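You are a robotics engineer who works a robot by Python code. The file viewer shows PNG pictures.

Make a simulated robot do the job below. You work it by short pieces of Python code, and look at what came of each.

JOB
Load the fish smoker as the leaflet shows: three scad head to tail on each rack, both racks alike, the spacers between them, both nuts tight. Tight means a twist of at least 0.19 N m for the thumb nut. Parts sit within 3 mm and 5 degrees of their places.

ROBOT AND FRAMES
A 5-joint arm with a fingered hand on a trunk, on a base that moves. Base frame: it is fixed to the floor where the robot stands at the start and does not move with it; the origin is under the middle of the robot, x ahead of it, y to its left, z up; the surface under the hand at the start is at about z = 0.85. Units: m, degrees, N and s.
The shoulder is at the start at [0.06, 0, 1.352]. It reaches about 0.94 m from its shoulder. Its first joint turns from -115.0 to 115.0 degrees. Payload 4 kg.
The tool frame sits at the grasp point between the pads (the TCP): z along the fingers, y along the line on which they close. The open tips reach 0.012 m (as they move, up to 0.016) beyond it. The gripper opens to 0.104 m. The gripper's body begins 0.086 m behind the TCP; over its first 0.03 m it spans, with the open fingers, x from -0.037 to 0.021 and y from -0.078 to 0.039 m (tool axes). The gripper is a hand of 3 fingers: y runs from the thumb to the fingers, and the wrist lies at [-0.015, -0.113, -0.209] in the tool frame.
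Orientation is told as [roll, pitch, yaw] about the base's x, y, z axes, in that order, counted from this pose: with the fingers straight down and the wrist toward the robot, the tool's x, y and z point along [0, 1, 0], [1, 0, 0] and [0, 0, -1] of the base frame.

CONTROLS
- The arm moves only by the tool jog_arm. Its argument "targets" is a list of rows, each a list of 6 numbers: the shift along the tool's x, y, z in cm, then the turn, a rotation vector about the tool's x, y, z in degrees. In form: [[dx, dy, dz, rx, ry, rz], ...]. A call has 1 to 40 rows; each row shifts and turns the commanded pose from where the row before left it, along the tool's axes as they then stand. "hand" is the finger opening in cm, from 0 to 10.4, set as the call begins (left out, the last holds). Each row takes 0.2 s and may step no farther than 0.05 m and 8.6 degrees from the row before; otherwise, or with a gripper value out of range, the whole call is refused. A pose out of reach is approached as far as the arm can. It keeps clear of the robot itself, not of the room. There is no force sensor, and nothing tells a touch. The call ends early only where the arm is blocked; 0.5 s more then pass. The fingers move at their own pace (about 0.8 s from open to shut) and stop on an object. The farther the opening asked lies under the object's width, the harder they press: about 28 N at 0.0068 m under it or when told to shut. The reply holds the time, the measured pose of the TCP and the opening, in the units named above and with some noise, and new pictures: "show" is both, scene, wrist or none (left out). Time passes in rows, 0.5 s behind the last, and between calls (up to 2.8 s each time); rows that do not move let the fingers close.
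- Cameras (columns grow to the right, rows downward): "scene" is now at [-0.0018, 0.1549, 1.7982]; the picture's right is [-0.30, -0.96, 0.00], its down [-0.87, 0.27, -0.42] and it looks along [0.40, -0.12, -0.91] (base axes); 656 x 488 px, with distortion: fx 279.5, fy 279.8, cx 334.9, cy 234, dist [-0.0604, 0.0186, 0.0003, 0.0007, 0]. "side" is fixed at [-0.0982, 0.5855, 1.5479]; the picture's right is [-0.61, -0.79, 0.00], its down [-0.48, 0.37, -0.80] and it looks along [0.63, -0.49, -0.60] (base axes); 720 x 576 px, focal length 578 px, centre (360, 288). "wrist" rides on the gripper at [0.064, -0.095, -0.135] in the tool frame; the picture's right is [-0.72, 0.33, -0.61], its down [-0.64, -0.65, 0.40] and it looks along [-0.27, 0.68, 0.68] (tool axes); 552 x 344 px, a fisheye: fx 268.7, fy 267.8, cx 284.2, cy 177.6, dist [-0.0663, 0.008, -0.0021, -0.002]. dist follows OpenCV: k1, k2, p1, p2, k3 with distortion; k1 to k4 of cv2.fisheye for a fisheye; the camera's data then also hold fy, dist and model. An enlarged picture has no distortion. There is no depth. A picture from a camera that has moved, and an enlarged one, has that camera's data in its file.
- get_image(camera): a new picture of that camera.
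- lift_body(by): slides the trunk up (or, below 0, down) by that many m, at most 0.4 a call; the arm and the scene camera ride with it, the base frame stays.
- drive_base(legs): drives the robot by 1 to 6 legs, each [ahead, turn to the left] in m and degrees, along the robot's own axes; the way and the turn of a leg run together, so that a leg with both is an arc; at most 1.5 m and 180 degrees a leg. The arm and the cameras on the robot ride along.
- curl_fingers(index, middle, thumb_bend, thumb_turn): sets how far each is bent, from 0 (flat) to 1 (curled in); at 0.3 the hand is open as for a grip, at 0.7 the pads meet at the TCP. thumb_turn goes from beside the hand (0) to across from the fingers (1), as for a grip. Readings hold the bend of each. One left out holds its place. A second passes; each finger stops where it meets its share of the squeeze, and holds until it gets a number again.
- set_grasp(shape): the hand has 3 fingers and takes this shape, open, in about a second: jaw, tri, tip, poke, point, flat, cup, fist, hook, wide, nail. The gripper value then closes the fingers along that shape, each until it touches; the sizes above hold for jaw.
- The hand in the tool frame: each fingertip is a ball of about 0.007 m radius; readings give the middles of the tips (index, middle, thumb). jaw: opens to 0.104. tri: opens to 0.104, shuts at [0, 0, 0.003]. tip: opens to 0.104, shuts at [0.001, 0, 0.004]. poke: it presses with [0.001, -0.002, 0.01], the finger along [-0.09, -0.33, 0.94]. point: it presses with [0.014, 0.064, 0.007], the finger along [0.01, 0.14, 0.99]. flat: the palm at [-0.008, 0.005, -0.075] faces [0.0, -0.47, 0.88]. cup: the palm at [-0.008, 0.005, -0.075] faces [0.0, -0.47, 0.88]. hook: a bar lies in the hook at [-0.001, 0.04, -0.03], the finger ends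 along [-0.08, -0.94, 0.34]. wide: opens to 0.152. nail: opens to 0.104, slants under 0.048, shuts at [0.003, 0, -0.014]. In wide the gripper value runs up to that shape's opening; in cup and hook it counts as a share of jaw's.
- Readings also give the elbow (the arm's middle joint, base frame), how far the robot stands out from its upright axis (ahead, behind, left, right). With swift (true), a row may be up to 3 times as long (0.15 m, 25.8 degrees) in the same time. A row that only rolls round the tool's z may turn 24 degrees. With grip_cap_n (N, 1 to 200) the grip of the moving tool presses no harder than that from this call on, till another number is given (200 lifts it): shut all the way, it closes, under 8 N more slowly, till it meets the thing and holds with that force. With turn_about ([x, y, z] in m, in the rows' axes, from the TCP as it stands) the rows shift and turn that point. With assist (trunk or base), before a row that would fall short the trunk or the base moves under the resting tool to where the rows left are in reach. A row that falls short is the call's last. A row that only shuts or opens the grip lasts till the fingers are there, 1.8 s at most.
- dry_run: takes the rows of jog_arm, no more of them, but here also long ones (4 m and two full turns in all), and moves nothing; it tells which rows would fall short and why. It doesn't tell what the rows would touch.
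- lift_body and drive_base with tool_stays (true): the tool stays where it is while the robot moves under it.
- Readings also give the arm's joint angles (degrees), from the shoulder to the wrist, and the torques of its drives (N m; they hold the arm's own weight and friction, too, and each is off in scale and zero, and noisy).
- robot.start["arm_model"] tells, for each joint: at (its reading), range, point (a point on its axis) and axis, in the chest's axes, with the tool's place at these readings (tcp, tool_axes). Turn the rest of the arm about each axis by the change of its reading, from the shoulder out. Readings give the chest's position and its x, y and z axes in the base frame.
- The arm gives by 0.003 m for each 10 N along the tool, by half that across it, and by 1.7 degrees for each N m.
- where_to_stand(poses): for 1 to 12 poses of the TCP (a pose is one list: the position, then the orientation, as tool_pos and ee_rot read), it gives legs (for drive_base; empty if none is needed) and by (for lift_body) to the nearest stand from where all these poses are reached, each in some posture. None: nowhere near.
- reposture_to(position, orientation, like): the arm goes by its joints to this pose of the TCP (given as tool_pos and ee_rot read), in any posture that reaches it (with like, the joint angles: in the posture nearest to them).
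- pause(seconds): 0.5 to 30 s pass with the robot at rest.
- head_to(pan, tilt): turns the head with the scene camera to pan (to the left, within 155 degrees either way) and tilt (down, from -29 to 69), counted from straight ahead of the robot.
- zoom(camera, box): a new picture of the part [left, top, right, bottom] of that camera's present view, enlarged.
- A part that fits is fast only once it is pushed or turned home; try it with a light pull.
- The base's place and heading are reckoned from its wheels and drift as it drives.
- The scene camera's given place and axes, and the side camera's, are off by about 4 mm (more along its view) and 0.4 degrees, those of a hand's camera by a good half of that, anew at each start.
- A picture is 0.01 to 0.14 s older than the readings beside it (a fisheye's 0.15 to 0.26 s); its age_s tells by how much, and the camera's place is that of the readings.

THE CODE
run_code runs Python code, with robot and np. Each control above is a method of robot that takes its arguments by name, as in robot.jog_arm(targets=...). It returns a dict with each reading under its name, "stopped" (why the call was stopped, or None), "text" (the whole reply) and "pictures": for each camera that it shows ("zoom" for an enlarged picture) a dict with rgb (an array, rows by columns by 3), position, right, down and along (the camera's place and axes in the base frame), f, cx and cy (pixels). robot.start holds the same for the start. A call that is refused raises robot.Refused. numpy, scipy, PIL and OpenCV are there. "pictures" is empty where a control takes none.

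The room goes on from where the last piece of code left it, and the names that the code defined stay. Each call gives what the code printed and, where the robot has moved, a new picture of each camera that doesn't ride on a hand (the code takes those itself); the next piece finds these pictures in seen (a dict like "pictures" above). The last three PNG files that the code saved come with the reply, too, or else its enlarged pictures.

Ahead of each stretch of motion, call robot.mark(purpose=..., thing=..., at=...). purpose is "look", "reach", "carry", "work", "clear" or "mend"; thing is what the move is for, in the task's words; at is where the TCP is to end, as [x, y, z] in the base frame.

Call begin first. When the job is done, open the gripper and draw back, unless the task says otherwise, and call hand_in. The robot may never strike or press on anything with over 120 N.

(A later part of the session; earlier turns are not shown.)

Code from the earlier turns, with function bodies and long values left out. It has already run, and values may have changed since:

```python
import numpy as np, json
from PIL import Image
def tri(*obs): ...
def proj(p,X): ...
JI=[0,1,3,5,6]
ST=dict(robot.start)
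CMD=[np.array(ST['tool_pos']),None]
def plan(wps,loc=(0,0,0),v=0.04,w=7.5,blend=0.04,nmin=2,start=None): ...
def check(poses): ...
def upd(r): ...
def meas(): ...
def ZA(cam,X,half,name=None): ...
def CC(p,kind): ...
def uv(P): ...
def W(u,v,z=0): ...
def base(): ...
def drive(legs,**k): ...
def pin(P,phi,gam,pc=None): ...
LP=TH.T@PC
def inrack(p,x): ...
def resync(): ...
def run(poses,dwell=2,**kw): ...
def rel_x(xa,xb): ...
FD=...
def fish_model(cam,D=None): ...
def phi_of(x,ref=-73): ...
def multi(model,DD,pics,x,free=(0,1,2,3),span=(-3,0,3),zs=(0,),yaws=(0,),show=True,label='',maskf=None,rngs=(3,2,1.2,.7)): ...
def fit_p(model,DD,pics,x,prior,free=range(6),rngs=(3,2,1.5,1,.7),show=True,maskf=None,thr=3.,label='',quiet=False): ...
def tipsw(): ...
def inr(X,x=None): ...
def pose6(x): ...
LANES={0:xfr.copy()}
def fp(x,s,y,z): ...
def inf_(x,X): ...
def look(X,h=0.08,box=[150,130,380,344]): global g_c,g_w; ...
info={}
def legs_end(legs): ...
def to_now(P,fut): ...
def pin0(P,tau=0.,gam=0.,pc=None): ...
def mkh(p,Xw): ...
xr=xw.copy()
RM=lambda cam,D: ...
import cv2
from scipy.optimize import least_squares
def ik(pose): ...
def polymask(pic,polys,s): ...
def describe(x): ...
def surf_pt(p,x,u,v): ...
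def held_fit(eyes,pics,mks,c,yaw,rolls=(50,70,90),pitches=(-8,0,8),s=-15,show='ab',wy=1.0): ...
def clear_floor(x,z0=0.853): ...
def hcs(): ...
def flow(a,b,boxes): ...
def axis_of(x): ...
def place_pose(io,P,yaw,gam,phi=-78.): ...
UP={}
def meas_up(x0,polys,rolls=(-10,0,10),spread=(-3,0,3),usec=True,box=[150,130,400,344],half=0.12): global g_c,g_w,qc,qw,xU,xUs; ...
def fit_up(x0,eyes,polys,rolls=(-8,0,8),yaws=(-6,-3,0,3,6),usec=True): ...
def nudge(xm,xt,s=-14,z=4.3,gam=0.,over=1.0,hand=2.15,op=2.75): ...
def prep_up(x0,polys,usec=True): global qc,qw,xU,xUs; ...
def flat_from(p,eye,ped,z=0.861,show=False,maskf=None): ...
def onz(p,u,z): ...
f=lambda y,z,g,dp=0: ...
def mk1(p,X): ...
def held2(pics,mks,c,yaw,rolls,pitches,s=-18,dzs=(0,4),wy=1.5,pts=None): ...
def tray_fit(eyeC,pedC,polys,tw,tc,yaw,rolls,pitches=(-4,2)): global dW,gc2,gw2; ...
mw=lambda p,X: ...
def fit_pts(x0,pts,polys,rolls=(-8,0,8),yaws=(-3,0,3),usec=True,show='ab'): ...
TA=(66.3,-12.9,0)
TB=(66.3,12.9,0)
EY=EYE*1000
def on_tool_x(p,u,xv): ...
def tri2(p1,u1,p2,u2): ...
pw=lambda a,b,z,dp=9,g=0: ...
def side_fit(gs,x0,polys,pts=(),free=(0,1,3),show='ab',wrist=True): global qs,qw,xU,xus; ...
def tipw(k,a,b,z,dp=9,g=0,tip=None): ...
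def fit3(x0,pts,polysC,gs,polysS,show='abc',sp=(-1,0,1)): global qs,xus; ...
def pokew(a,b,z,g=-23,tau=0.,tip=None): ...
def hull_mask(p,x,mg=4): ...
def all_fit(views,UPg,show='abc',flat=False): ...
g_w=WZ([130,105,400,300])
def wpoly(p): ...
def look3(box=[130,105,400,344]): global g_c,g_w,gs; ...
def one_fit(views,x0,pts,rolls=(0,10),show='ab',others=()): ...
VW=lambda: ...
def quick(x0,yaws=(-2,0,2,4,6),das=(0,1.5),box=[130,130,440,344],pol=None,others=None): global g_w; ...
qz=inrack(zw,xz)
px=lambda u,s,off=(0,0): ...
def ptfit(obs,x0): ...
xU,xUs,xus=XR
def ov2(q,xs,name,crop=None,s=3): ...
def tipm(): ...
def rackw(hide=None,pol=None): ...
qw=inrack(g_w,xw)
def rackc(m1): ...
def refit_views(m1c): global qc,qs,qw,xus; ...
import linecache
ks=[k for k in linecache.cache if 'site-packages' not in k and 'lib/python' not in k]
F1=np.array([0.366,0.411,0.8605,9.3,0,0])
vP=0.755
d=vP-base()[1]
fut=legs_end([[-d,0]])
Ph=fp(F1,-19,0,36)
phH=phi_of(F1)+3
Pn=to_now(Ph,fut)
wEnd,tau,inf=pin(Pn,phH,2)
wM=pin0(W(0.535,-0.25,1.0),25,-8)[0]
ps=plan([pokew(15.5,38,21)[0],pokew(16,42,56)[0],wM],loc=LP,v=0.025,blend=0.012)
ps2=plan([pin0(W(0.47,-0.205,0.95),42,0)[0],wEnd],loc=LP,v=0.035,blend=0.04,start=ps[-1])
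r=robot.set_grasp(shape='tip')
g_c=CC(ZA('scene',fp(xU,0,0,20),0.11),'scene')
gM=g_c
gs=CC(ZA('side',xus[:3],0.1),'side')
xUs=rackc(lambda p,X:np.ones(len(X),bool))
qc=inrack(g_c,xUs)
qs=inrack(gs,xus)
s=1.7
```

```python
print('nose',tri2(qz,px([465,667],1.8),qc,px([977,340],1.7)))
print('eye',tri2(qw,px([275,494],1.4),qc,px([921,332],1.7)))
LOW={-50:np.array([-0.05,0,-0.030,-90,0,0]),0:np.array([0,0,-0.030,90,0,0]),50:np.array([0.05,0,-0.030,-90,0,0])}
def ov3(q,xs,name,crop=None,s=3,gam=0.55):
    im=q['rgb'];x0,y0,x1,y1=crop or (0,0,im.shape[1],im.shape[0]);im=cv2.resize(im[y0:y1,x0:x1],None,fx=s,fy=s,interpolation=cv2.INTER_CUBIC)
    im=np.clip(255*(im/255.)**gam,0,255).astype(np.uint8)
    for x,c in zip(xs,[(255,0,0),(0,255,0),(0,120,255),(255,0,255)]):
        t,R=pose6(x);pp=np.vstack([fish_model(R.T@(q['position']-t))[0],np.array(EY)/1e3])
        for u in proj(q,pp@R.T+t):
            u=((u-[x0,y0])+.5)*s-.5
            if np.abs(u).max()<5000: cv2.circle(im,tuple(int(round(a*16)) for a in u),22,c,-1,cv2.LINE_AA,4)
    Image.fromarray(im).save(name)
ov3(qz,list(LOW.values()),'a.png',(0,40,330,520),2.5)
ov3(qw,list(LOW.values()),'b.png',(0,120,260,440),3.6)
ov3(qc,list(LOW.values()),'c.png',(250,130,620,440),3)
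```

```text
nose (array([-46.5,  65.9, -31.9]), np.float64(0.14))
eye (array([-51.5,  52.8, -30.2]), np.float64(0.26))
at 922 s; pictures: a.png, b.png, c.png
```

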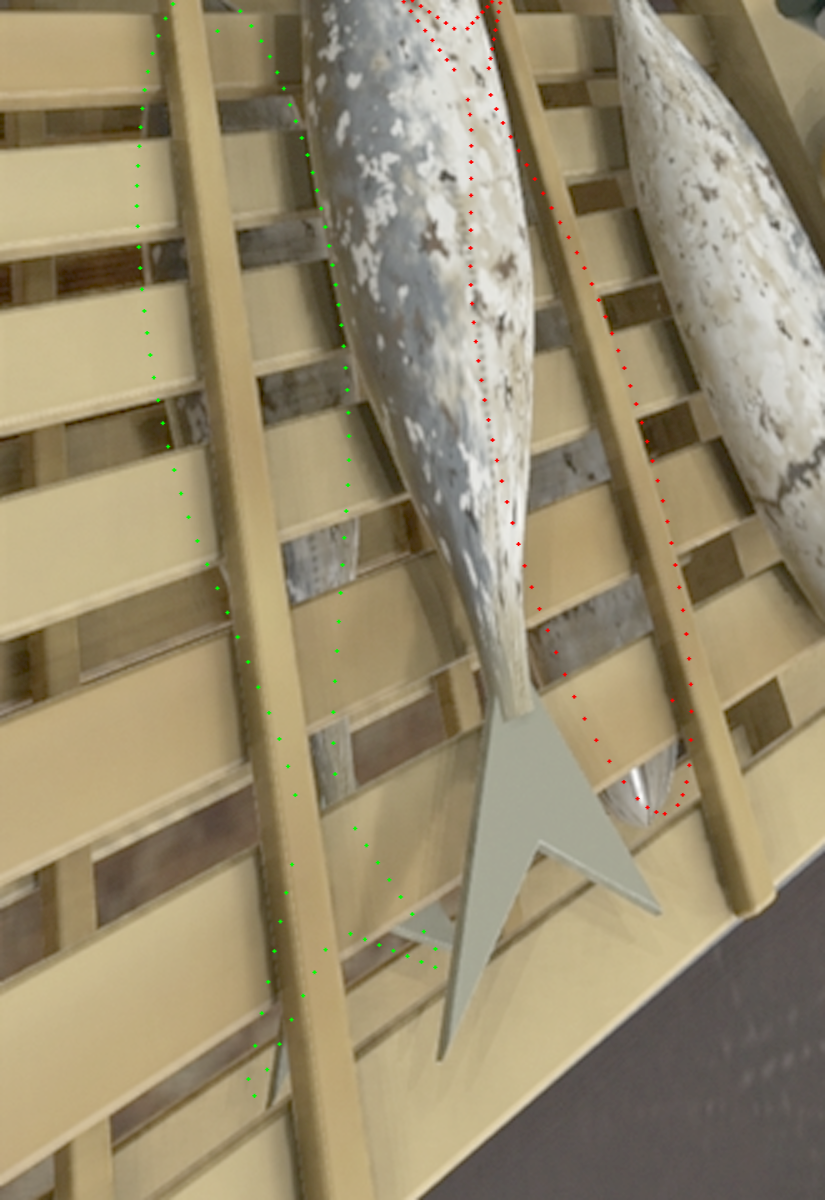

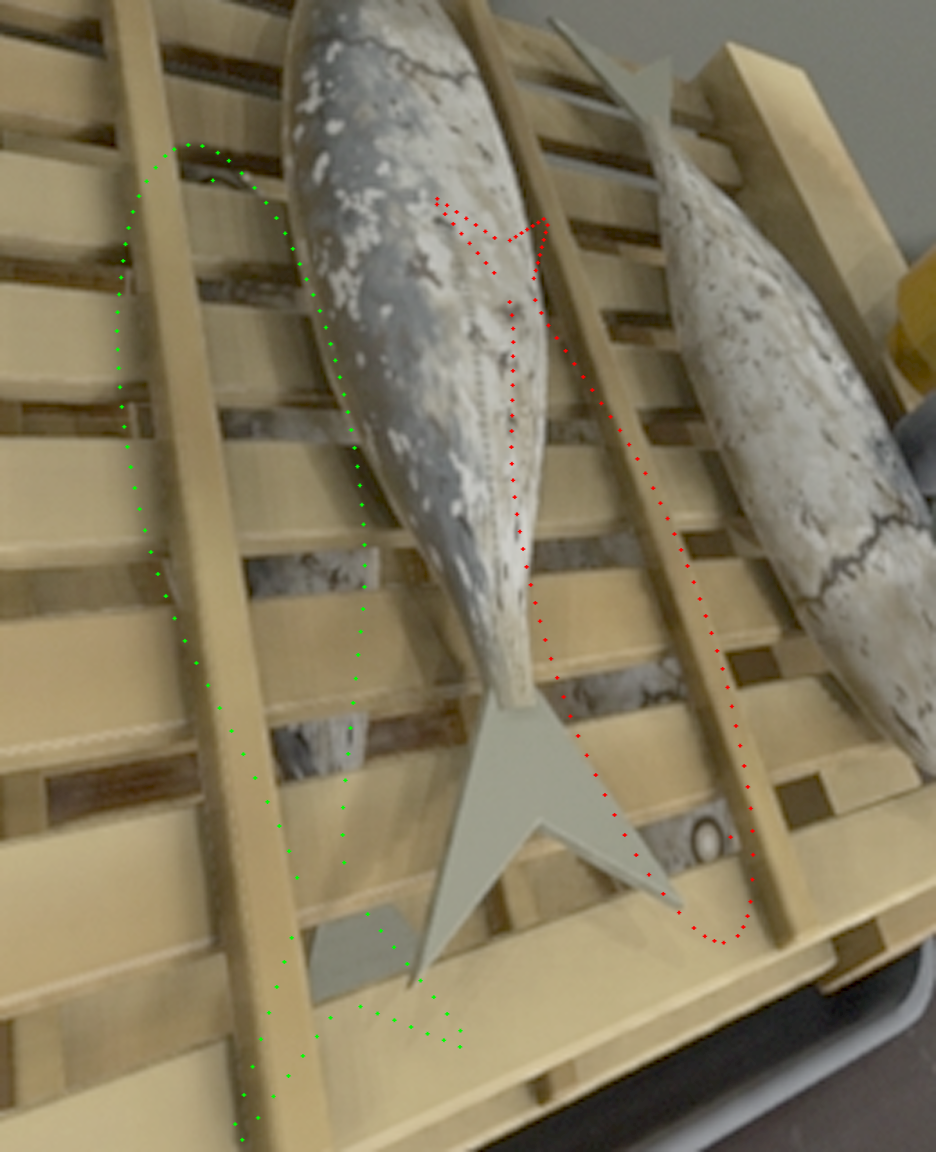

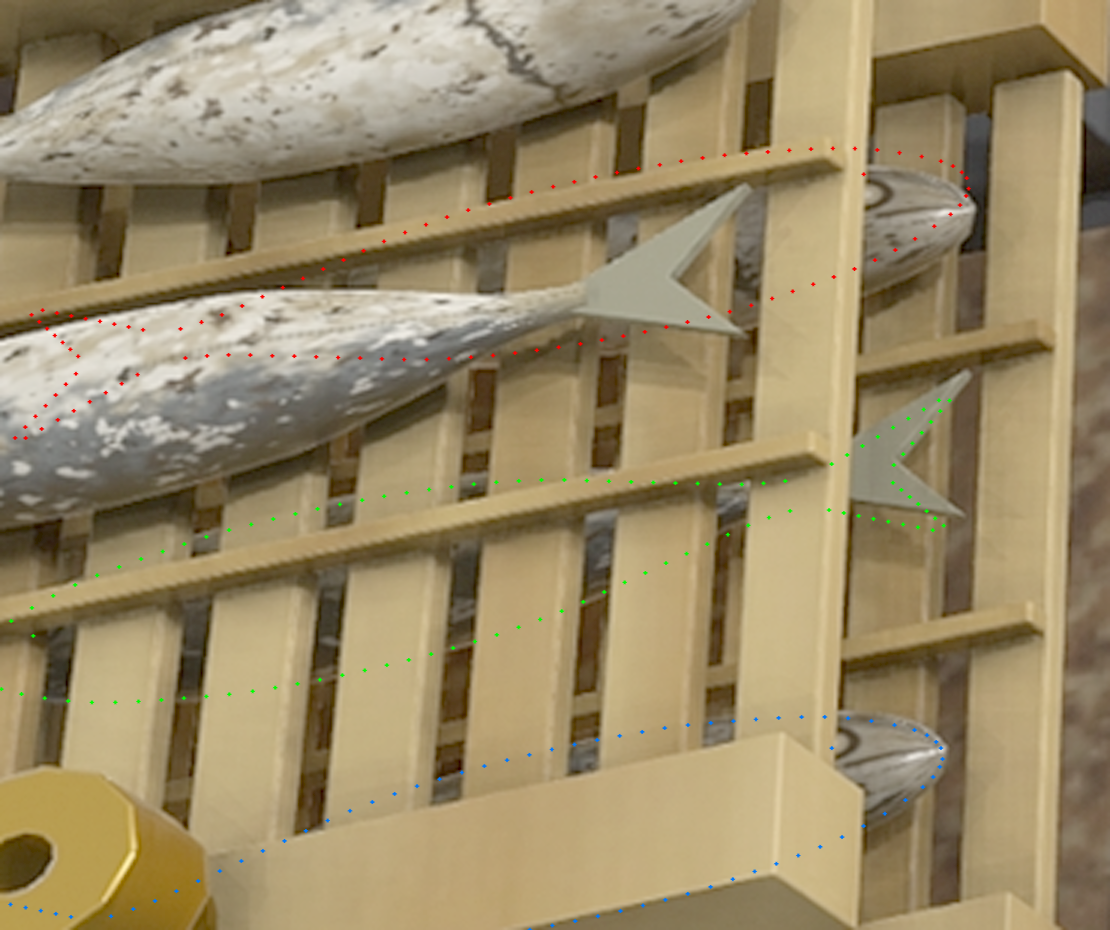

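```python
for n in ['xr','xr8','xrw','xrc','xr_c','xsc']: print(n,globals()[n])
for n in ['xh','xh2','x6','x5','x4','x6c','x6b','x4c','x4w','x4s','x4n','x3','xq','xm2','x_','xx2','xc_','xs2','xfr','xfw','x2w','xs0','xo']:
    v=globals()[n]
    try:
        if len(v)==6: print(n,np.round(v,4),np.round(rel_x(xr,v)*[1e3,1e3,1e3,1,1,1],1))
    except Exception as e: pass
hits=[k for k in ks if k.startswith('code') and len(linecache.cache[k])>2 and any('spacer' in l for l in linecache.cache[k][2])]
print(hits)
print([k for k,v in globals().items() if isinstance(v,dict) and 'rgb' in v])
```

```text
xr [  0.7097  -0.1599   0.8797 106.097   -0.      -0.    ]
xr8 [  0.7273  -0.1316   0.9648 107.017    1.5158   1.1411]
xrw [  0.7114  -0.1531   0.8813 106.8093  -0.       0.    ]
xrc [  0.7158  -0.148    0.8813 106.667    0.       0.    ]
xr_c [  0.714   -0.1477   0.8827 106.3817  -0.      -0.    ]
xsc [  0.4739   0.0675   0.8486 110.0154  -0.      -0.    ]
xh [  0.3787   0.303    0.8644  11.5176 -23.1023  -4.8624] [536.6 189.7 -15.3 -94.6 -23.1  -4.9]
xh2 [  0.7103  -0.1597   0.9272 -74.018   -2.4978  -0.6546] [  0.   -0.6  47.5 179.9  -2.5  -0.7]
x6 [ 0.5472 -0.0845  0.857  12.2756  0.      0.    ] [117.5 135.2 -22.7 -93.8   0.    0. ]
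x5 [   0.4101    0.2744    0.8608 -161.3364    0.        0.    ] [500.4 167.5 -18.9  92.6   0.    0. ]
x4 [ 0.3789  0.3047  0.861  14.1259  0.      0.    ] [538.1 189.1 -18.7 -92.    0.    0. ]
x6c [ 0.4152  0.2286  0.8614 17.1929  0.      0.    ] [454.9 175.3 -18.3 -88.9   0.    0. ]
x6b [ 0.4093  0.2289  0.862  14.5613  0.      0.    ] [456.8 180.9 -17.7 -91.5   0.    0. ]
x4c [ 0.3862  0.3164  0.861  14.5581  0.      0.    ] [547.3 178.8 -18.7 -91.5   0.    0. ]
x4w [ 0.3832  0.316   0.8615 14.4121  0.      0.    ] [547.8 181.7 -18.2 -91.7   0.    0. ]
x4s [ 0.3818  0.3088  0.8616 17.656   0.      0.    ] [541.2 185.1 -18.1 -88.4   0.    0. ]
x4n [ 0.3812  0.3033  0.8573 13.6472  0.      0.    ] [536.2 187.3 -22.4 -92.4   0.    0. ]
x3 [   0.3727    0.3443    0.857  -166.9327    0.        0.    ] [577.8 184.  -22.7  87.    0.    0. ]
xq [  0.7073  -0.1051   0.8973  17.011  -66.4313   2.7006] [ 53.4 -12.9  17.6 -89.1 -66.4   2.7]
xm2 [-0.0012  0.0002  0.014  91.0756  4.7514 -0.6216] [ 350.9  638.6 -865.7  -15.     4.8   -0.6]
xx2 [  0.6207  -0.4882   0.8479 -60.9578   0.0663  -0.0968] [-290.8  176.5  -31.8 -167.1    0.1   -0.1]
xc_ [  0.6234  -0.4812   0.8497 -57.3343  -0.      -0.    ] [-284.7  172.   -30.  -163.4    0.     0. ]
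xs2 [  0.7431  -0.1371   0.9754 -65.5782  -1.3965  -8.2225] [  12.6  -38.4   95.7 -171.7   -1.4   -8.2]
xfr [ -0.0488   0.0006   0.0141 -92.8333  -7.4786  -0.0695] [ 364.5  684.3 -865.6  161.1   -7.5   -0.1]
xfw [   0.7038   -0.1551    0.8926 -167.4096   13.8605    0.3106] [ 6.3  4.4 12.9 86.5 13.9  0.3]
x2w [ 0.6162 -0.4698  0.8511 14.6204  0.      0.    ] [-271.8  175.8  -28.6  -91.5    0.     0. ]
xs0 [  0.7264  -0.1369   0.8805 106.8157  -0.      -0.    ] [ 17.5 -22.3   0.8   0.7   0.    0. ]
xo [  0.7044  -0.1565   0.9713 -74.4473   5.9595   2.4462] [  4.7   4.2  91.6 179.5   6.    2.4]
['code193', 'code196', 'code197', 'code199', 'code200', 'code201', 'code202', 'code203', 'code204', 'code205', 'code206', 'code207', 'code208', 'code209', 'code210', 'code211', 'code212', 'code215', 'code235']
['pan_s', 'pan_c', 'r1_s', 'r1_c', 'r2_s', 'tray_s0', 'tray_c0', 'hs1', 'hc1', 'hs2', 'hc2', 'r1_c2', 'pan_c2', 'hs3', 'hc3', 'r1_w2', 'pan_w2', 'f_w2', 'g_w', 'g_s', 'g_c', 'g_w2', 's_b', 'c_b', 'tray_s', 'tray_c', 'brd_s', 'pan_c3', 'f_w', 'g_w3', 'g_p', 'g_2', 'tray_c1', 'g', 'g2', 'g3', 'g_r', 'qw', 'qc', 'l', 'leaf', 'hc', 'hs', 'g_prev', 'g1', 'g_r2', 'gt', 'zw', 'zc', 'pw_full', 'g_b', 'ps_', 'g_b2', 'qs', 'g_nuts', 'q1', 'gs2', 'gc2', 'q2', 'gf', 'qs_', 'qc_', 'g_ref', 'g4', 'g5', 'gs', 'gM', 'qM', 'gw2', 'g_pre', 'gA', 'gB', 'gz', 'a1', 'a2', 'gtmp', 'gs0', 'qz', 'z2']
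at 922 s; pictures: none, as the robot has not moved
```

```python
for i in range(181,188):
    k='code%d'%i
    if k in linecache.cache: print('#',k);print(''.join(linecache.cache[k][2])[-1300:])
for n in ['FG','FX','FB','FF','Fc','Fl']:
    print(n,globals()[n] if np.size(globals()[n])<40 else 'big')
```

```text
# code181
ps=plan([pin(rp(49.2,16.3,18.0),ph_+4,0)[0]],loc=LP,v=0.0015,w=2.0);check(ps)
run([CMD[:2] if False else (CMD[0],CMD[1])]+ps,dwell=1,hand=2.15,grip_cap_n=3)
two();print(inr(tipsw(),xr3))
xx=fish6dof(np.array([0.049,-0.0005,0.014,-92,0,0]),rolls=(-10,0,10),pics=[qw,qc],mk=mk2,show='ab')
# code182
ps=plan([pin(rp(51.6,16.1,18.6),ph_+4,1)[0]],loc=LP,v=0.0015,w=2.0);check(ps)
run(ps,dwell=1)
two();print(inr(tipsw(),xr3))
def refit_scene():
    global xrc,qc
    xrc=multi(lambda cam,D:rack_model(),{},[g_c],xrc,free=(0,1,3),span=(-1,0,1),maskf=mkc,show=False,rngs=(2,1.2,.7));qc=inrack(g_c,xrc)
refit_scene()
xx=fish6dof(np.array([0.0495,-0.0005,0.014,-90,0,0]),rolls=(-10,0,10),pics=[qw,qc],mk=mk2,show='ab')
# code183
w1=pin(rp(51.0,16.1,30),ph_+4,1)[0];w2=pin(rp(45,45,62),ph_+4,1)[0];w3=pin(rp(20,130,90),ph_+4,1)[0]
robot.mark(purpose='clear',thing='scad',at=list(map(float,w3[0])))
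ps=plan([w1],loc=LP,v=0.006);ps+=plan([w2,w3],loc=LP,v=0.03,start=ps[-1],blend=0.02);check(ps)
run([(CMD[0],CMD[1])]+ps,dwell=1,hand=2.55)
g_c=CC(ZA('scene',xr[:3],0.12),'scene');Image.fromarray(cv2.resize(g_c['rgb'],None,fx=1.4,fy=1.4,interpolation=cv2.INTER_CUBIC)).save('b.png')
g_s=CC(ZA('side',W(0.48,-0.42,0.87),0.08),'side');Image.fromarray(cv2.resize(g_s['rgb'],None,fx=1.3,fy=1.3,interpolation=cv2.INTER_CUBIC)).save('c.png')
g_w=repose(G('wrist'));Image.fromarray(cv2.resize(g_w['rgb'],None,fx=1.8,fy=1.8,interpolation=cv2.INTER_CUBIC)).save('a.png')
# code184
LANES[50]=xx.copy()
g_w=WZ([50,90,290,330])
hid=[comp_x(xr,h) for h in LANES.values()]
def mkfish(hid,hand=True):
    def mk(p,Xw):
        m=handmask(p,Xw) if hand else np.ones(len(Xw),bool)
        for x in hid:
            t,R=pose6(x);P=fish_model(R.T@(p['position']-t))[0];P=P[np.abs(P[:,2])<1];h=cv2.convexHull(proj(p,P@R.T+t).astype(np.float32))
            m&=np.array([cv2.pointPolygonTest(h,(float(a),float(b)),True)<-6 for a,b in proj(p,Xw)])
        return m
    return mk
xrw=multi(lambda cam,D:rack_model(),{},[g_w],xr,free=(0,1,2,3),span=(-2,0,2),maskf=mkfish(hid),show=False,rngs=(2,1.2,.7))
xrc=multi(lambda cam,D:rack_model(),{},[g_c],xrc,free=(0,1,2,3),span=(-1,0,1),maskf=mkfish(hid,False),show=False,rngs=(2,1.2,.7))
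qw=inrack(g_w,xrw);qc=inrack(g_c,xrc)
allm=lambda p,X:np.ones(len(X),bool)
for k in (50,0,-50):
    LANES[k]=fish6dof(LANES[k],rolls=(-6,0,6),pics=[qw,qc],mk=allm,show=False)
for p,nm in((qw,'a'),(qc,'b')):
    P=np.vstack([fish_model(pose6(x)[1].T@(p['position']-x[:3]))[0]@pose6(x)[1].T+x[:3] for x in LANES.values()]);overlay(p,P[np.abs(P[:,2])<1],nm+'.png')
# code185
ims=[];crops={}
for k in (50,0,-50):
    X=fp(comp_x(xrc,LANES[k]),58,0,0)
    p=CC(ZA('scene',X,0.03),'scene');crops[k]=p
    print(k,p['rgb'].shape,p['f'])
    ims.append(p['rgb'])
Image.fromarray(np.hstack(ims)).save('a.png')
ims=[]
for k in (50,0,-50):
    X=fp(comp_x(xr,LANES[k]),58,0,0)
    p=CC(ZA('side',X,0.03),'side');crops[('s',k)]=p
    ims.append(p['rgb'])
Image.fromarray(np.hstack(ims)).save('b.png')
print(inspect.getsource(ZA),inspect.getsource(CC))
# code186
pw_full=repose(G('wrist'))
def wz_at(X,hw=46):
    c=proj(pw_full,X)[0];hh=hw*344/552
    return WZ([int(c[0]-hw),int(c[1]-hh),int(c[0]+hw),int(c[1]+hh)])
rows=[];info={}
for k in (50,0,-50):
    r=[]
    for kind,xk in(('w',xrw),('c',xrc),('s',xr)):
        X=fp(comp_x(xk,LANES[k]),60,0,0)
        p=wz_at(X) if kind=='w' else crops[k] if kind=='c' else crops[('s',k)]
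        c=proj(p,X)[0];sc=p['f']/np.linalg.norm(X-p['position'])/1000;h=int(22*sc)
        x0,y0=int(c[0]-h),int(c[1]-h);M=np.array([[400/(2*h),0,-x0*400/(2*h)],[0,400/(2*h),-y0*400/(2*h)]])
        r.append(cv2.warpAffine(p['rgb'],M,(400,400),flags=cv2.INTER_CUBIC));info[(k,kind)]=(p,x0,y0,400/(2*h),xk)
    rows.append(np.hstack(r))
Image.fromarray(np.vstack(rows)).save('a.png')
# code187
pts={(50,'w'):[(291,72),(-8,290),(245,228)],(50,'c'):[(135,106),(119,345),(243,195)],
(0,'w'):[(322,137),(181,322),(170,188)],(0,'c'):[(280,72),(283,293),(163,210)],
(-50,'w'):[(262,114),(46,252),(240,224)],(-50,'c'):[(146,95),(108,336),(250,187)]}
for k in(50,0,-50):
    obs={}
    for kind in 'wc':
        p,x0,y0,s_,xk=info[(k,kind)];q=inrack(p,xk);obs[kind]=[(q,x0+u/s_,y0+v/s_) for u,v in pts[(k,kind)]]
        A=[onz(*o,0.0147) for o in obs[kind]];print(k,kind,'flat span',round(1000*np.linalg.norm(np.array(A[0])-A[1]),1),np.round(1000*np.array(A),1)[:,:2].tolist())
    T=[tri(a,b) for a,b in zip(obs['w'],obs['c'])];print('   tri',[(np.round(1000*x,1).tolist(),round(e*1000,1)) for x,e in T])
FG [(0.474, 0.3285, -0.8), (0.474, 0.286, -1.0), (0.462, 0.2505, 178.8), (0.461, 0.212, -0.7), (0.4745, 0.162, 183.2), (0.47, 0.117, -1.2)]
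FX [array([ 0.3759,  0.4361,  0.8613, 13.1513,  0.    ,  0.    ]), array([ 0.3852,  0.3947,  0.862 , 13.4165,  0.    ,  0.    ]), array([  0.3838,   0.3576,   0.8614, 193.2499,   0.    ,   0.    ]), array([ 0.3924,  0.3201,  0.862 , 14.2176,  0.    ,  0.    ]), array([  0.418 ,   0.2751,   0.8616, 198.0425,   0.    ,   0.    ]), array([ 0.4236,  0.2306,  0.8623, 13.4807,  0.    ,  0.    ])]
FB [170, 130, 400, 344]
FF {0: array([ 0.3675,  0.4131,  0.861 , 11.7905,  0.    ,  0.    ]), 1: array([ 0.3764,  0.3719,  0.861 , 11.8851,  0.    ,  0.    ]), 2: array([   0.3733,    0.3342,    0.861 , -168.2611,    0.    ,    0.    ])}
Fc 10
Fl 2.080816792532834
at 922 s; pictures: none, as the robot has not moved
```

```python
for k,v in LANES.items(): print(k,np.round(v*[1e3,1e3,1e3,1,1,1],1))
ptsL={(50,'w'):[(291,72),(-8,290),(245,228)],(50,'c'):[(135,106),(119,345),(243,195)],
(0,'w'):[(322,137),(181,322),(170,188)],(0,'c'):[(280,72),(283,293),(163,210)],
(-50,'w'):[(262,114),(46,252),(240,224)],(-50,'c'):[(146,95),(108,336),(250,187)]}
try:
  for k in(50,0,-50):
    ob={}
    for kind in 'wc':
        p,x0,y0,s_,xk=info[(k,kind)];q=inrack(p,xk);ob[kind]=[(q,x0+u/s_,y0+v/s_) for u,v in ptsL[(k,kind)]]
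    T=[tri(a,b) for a,b in zip(ob['w'],ob['c'])];print(k,'tri',[(np.round(1000*x,1).tolist(),round(e*1000,1)) for x,e in T])
except Exception as e: print('err',e)
# lower rack in the present scene picture
xl=xUs.copy();xl[2]-=0.044
def mlow(p,X):
    t,R=pose6(xUs);o=R.T@(p['position']-t);Y=(X-t)@R;ok=np.ones(len(X),bool)
    for z in(0,0.006,0.016):
        s=(z-Y[:,2])/(o[2]-Y[:,2]);H=Y+(o-Y)*s[:,None];ok&=~((np.abs(H[:,0])<0.1)&(np.abs(H[:,1])<(0.075 if z<0.01 else 0.08)))
    return ok
xl=multi(RM,{},[gM],xl,free=(0,1,3),span=(-1,0,1),maskf=mlow,show='a',rngs=(2,1.2,.7),label='lower');print(np.round(rel_x(xUs,xl)*[1e3,1e3,1e3,1,1,1],1))
ql=inrack(gM,xl)
for nm,u in(('low right nose',[977,340]),('low mid tail r',[974,431]),('low mid tail l',[971,514]),('low left nose',[961,648])):
    print(nm,np.round(1000*onz(ql,px(u,1.7),0.014),1).tolist())
print('upper right nose',np.round(1000*onz(qc,px([854,209],1.7),0.014),1),np.round(1000*fp(UP[-50],-66,0,0),1))
```

```text
0 [-1.  -0.5 14.2 91.9  9.7  0.4]
-50 [-48.3   0.5  14.  -92.4  -2.6  -1.3]
50 [ 50.9  -0.2  14.2 -88.6  -9.9  -0.6]
50 tri [([39.9, -66.3, 14.4], np.float64(0.1)), ([65.3, -65.6, 14.5], np.float64(0.3)), ([52.3, -56.6, 14.5], np.float64(0.5))]
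0 tri [([-16.1, 65.9, 14.1], np.float64(0.1)), ([10.0, 66.3, 14.6], np.float64(0.3)), ([-2.3, 56.5, 14.7], np.float64(0.2))]
-50 tri [([-64.2, -64.5, 14.7], np.float64(0.3)), ([-38.0, -65.3, 15.3], np.float64(0.3)), ([-50.5, -54.9, 15.7], np.float64(0.4))]
lower 510 [   0.6962   -0.1706    0.8813 -258.6764    0.       -0.    ] n [62] med 0.16 score 40 {}
[  0.5   0.7 -44.    0.    0.    0. ]
low right nose [-45.1, 66.5, 14.0]
low mid tail r [-15.9, 66.7, 14.0]
low mid tail l [9.9, 66.9, 14.0]
low left nose [49.8, 65.9, 14.0]
upper right nose [-53.4  65.4  14. ] [-54.2  64.8  14.5]
at 922 s; pictures: a.png
```

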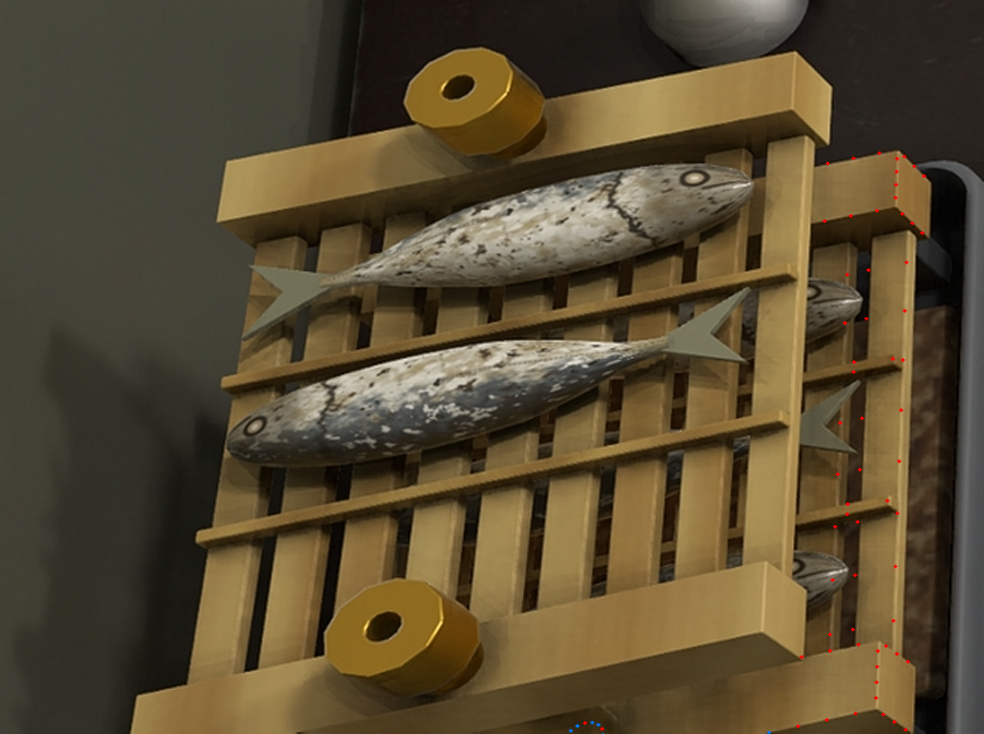

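```python
offUs=(xU-xUs)[:3].copy();print(offUs)
drive([[float(-d),0.0]]);resync()
look(F1[:3],0.09,box=[150,130,400,344])
```

```text
[-0.0024 -0.0029 -0.0016]
t 924.9 stopped None base u,v,heading [  0.0219   0.7381 -77.3   ] shoulder [0.0211 0.6786] tool [0.3456, 0.3864, 0.901] err [-1.3 -1.5  2. ]
resync [-1.1 -1.7  1.9] [-0.24  0.1   0.05]
at 925 s; pictures: scene, side, a.png, b.png
```

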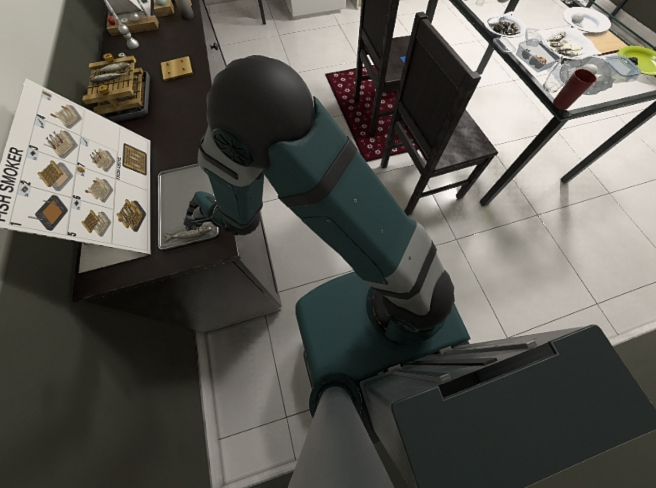

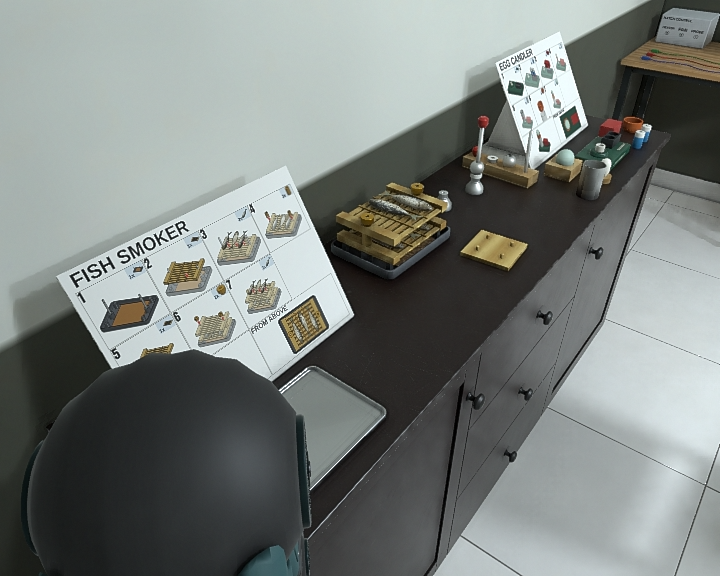

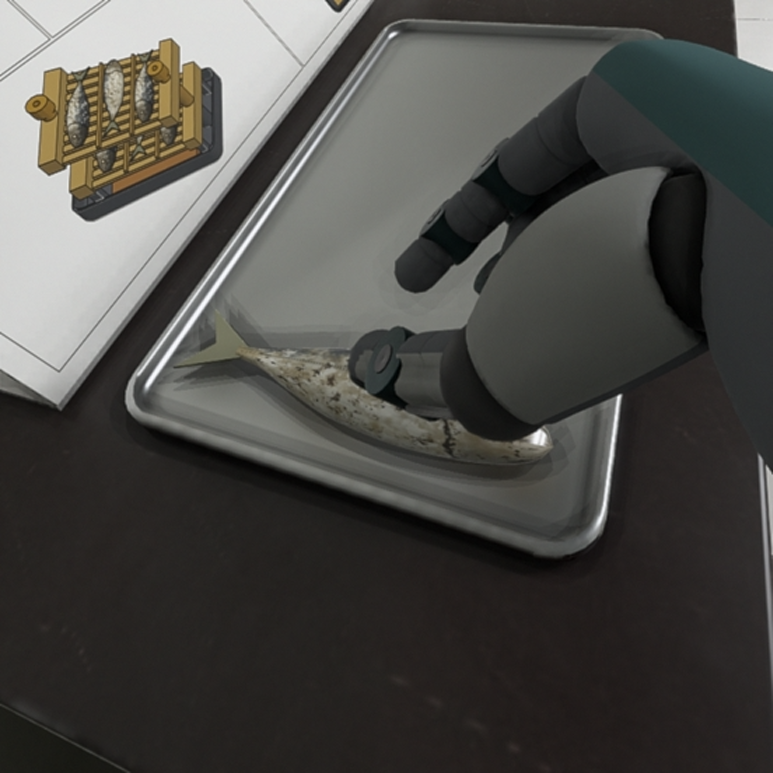

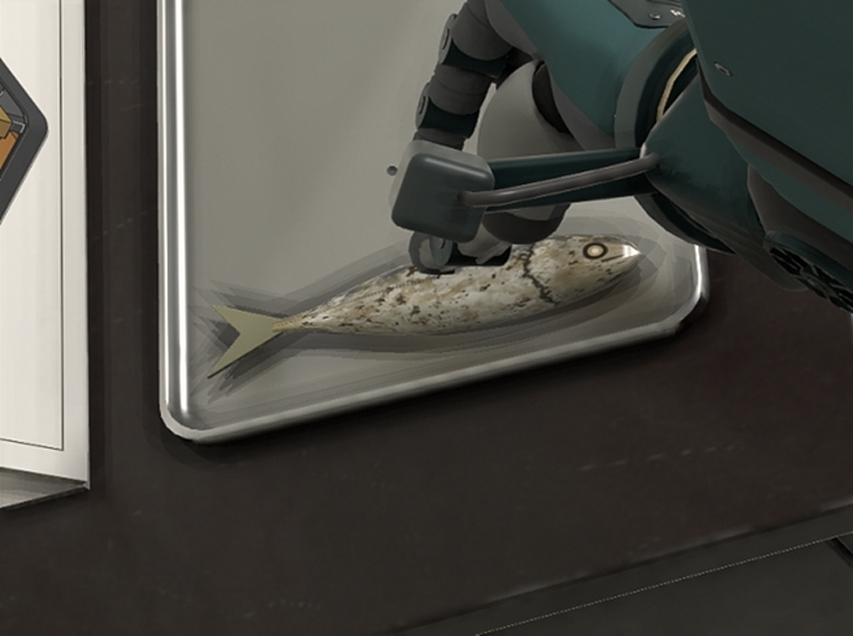

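```python
def ptfitw(obs,x0,z=0.8605,sz=1.5,sr=1.5,sp=1.0):
    def f(x):
        t,R=pose6(x);return np.r_[np.concatenate([(proj(p,(t+R@np.array(X)/1e3)[None])[0]-u)*np.linalg.norm(t+R@np.array(X)/1e3-p['position'])*1000/p['f']/0.4 for p,X,u in obs]),(x[2]-z)*1000/sz,x[4]/sr,x[5]/sp]
    s=least_squares(f,x0,x_scale=[1e-3]*3+[1]*3);cov=np.linalg.inv(s.jac.T@s.jac);print(np.round(s.x[:3],4),np.round(s.x[3:],1),'sd',np.round(np.sqrt(np.diag(cov))*[1e3,1e3,1e3,1,1,1],1),'res',np.round(s.fun*0.4,1));return s.x
NO=(-66.,0,0)
ow=[(g_w,TB,px([173,367],1.4)),(g_w,TA,px([217,311],1.4)),(g_w,NO,px([551,446],1.4))]
oc=[(g_c,TA,px([212,305],1.3)),(g_c,TB,px([208,379],1.3)),(g_c,EY,px([595,251],1.3)),(g_c,NO,px([641,252],1.3))]
Fw=ptfitw(ow,F1,sz=4);Fw0=ptfitw(ow,F1,sz=0.1);Fc_=ptfitw(oc,F1,sz=0.2)
Fe=fit_p(fish_model,FD,[g_w],Fw,lambda x:np.array([x[4]/2,x[5]/2]),maskf=mkh,show='a',rngs=(1.5,1,.7,.7))[0]
print(inf_(Fw,tipsw())[[0,2]],inf_(Fw0,tipsw())[[0,2]],meas()[0]-CMD[0])
gsAll=CC(ZA('side',xus[:3],0.1),'side');Image.fromarray(cv2.resize(gsAll['rgb'],None,fx=1.5,fy=1.5,interpolation=cv2.INTER_CUBIC)).save('c.png')
```

```text
[0.3665 0.3987 0.8595] [8.9 1.5 0.5] sd [0.5 0.6 1.4 0.4 1.1 0.9] res [ 0.3  0.2 -0.3 -0.2 -0.   0.1 -0.1  0.4  0.2]
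[0.3662 0.3991 0.8605] [8.6 1.4 1. ] sd [0.3 0.2 0.1 0.2 1.1 0.4] res [ 0.2  0.2 -0.3 -0.3  0.1  0.1 -0.   0.4  0.4]
[0.3675 0.4007 0.8605] [8.7 0.5 0.6] sd [0.2 0.2 0.2 0.2 1.  0.3] res [-0.3  0.1  0.3 -0.2  0.4 -0.2 -0.4  0.2  0.   0.1  0.2]
 [ 0.3609  0.4009  0.8672  8.708  -0.0371  0.0183] n [63] med 0.14 score 43
[[-18.8 -22.6  39.9]
 [-21.5   8.1  39.4]] [[-18.8 -23.1  38.8]
 [-21.6   7.6  38.3]] [-0.0002  0.0002  0.0001]
at 925 s; pictures: a.png, c.png
```

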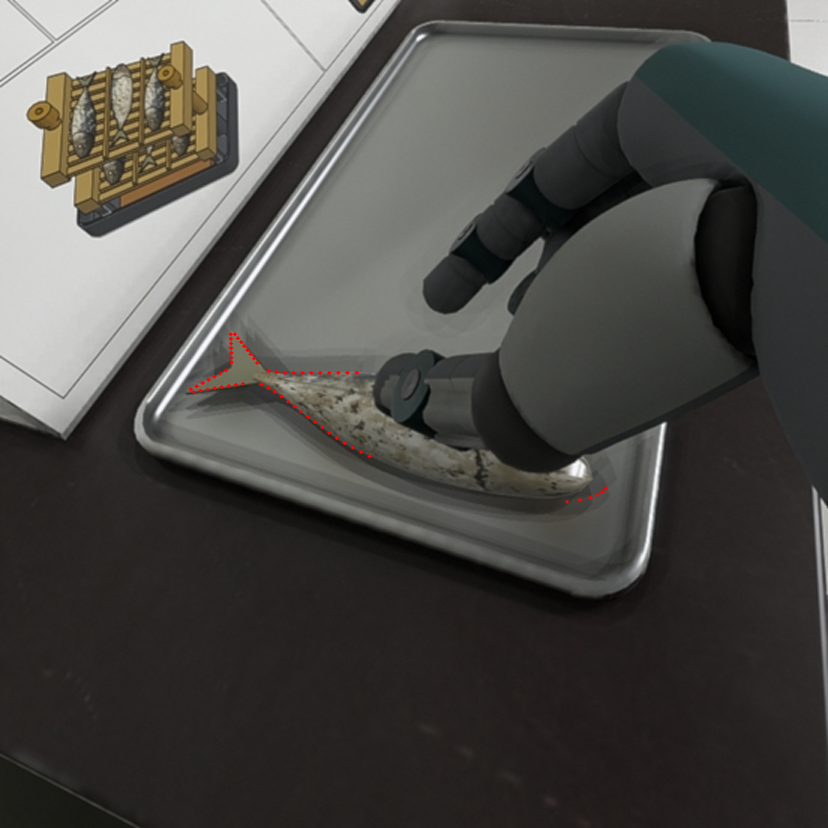

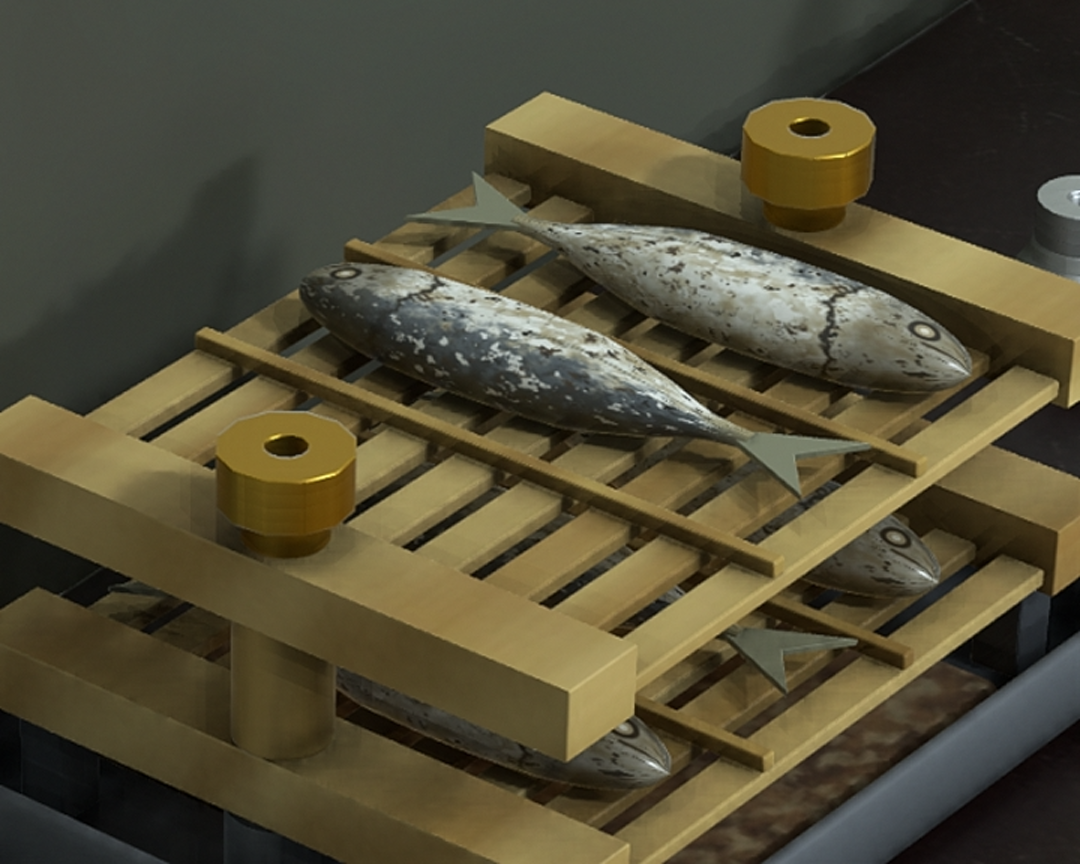

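```python
F1=np.r_[Fw0[:3],8.7,0,0];offT=(Fw0-Fc_)[:3].copy();ph=phi_of(F1)
f=lambda y,z,g,dp=0,s=-18:pin(fp(F1,s,y,z),ph+dp,g)
print([round(f(*a)[1],1) for a in((0,8,2,2),(-15,8,2,6),(-20,5,11,2),(-15,5,6,5))])
ps=plan([f(0,14,2,2)[0],f(0,7.6,2,2)[0]],loc=LP,v=0.008,blend=0.0);check(ps)
print(inf_(F1,ps[-1][0]+np.array(ST['fingertips'])@ps[-1][1].T))
run(ps,dwell=0)
robot.mark(purpose='work',thing='last scad, slide it away from the tray wall',at=[float(a) for a in fp(F1,-18,-15,8)])
ps=plan([f(-15,7.6,2,6)[0]],loc=LP,v=0.004);ps+=plan([f(-15,14,3,6)[0],f(-20,17,11,2)[0]],loc=LP,v=0.005,w=5,blend=0.003,start=ps[-1]);check(ps);run(ps,dwell=2)
look(F1[:3],0.09,box=[150,130,400,344])
```

```text
[51.9, 40.9, 36.8, 38.5]
n 6 reach 0.375..0.377 roll [-64. -66.] az [-33. -32.]
[[-16.9 -14.7   8. ]
 [-63.2   2.1  32.3]
 [-19.2  16.1   8.4]]
t 926.5 stopped None pos [0.3449 0.3968 0.8711] err mm [-0.9  1.   0.8] deg [0.1  0.02 0.  ] q [-45.4  41.8 127.1 -47.9  66.5] chest [-0.1627, 0.7212, 1.1055]
n 11 reach 0.379..0.422 roll [-66. -61.] az [-32. -34.]
t 929.3 stopped None pos [0.3481 0.3762 0.8792] err mm [-1.4  0.5 -1. ] deg [-0.08 -0.09  0.09] q [-43.8  35.8 118.  -15.8  61.4] chest [-0.1624, 0.721, 1.1055]
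at 929 s; pictures: scene, side, a.png, b.png
```

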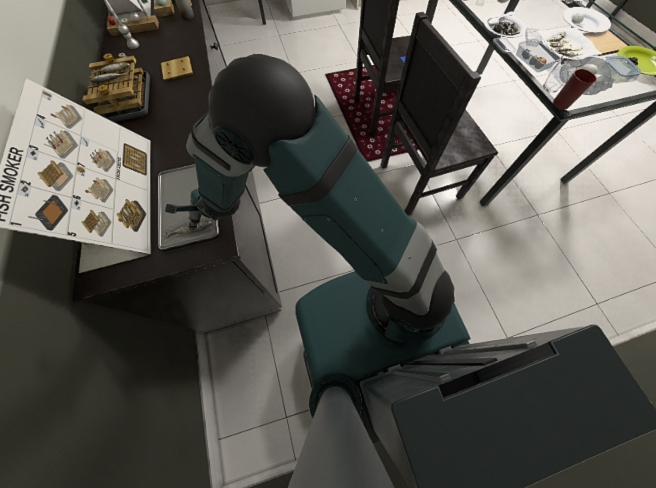

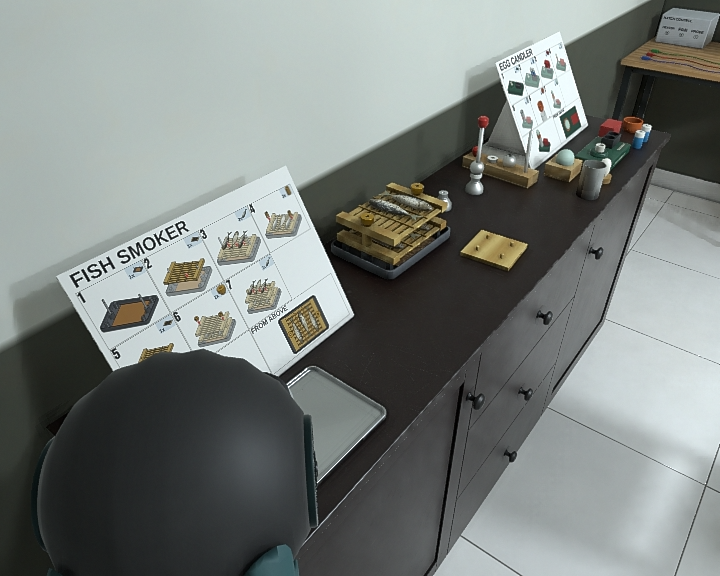

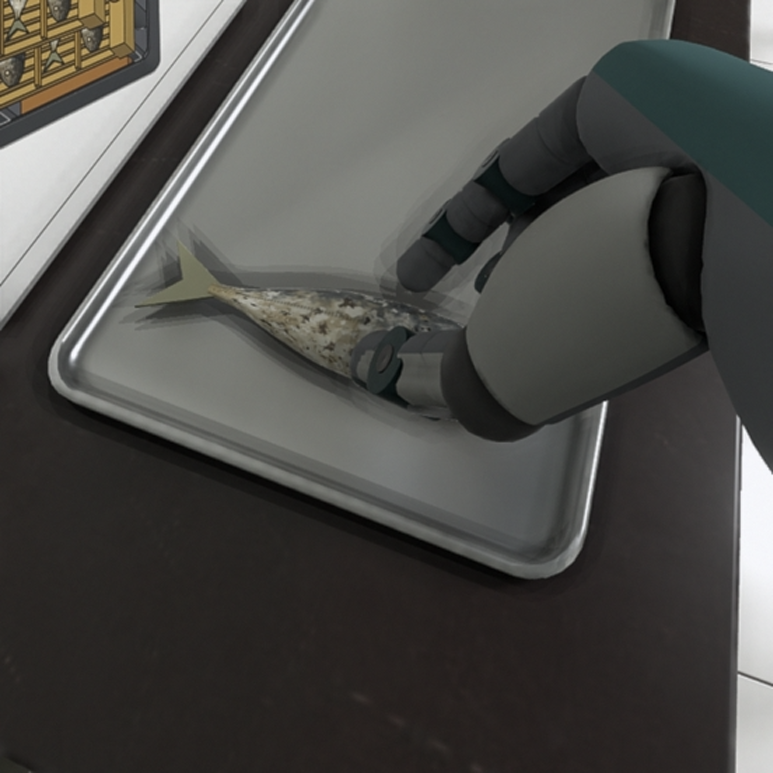

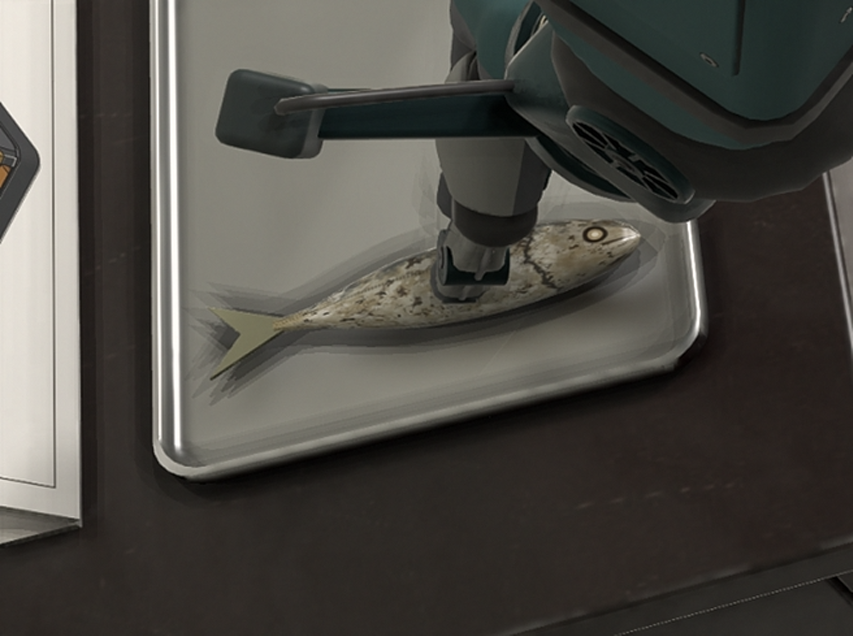

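```python
ow=[(g_w,TB,px([133,307],1.4)),(g_w,TA,px([179,237],1.4))]
oc=[(g_c,TA,px([208,308],1.3)),(g_c,TB,px([210,381],1.3)),(g_c,EY,px([595,234],1.3)),(g_c,NO,px([641,235],1.3))]
Fc2=ptfitw(oc,F1,sz=0.2);X1=Fc2+np.r_[offT,0,0,0];X1[4:]=0;print(X1,inf_(F1,X1[:3]))
for p,Xm,u in ow: print(np.round(1000*(onz(p,u,0.8605)-fp(X1,*Xm)),1))
print(inf_(X1,tipsw())[[0,2]])
ov2(g_w,[X1],'a.png',(70,140,400,330),3)
# tray corner references
def tray_ref():
    return g_w,g_c
gT_w,gT_c=g_w,g_c
```

```text
[0.3684 0.3857 0.8605] [12.2  0.2  0.2] sd [0.2 0.2 0.2 0.2 1.1 0.3] res [-0.1  0.1  0.2 -0.2  0.4  0.1 -0.4 -0.   0.   0.1  0.1]
[ 0.3671  0.3841  0.8605 12.1619  0.      0.    ] [ -1.4 -14.9   0. ]
[-0.2  1.3  0. ]
[-0.6  0.1  0. ]
[[-16.7 -19.2  13.7]
 [-16.5  12.3  20.8]]
at 929 s; pictures: a.png
```

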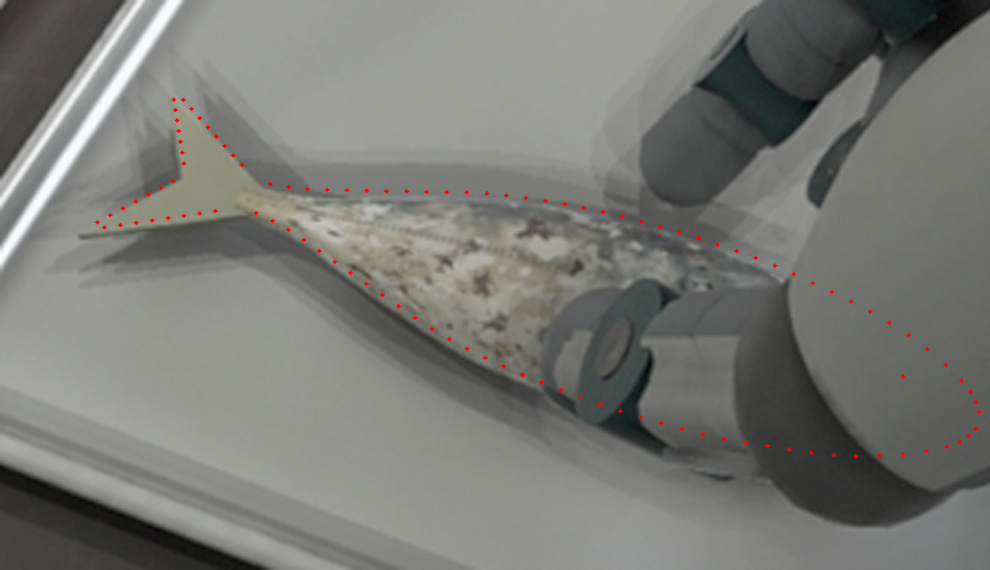

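```python
X1=np.array([0.3668,0.3846,0.8605,12.2,0,0]);ph=phi_of(X1)+1.5
f=lambda y,z,g,dp=0:pin(fp(X1,-18,y,z),ph+dp,g)
print(f(-6,5,11,-3)[1],f(1.5,1.8,-1)[1])
robot.mark(purpose='reach',thing='last scad, for the left lane of the upper rack',at=[float(a) for a in fp(X1,-18,1.5,2)])
ps=plan([f(-6,13,11,-3)[0],f(-6,5,11,-3)[0],f(1.5,1.8,-1)[0]],loc=LP,v=0.004,blend=0.002,w=4);check(ps);run(ps,dwell=2)
print(inf_(X1,tipsw())[[0,2]],ST['fingertips'],np.array(ST['joint torques'])[JI])
look(X1[:3],0.09,box=[150,130,400,344])
```

```text
36.49588458906186 45.47670500786259
n 9 reach 0.390..0.424 roll [-61. -59.] az [-34. -33.]
t 931.8 stopped None pos [0.3472 0.381  0.8663] err mm [ 0.7 -0.7  1.5] deg [-0.04 -0.24 -0.1 ] q [-44.2  41.6 124.5 -42.9  58.7] chest [-0.1628, 0.7211, 1.1055]
[[-17.  -14.    1.8]
 [-18.9  16.7   1.3]] [[0.0002, 0.0155, 0.0041], [-0.0088, -0.0039, -0.0471], [-0.0005, -0.0152, 0.0033]] [ -0.08 -15.43  -4.01  -0.52  -0.15]
at 932 s; pictures: scene, side, a.png, b.png
```

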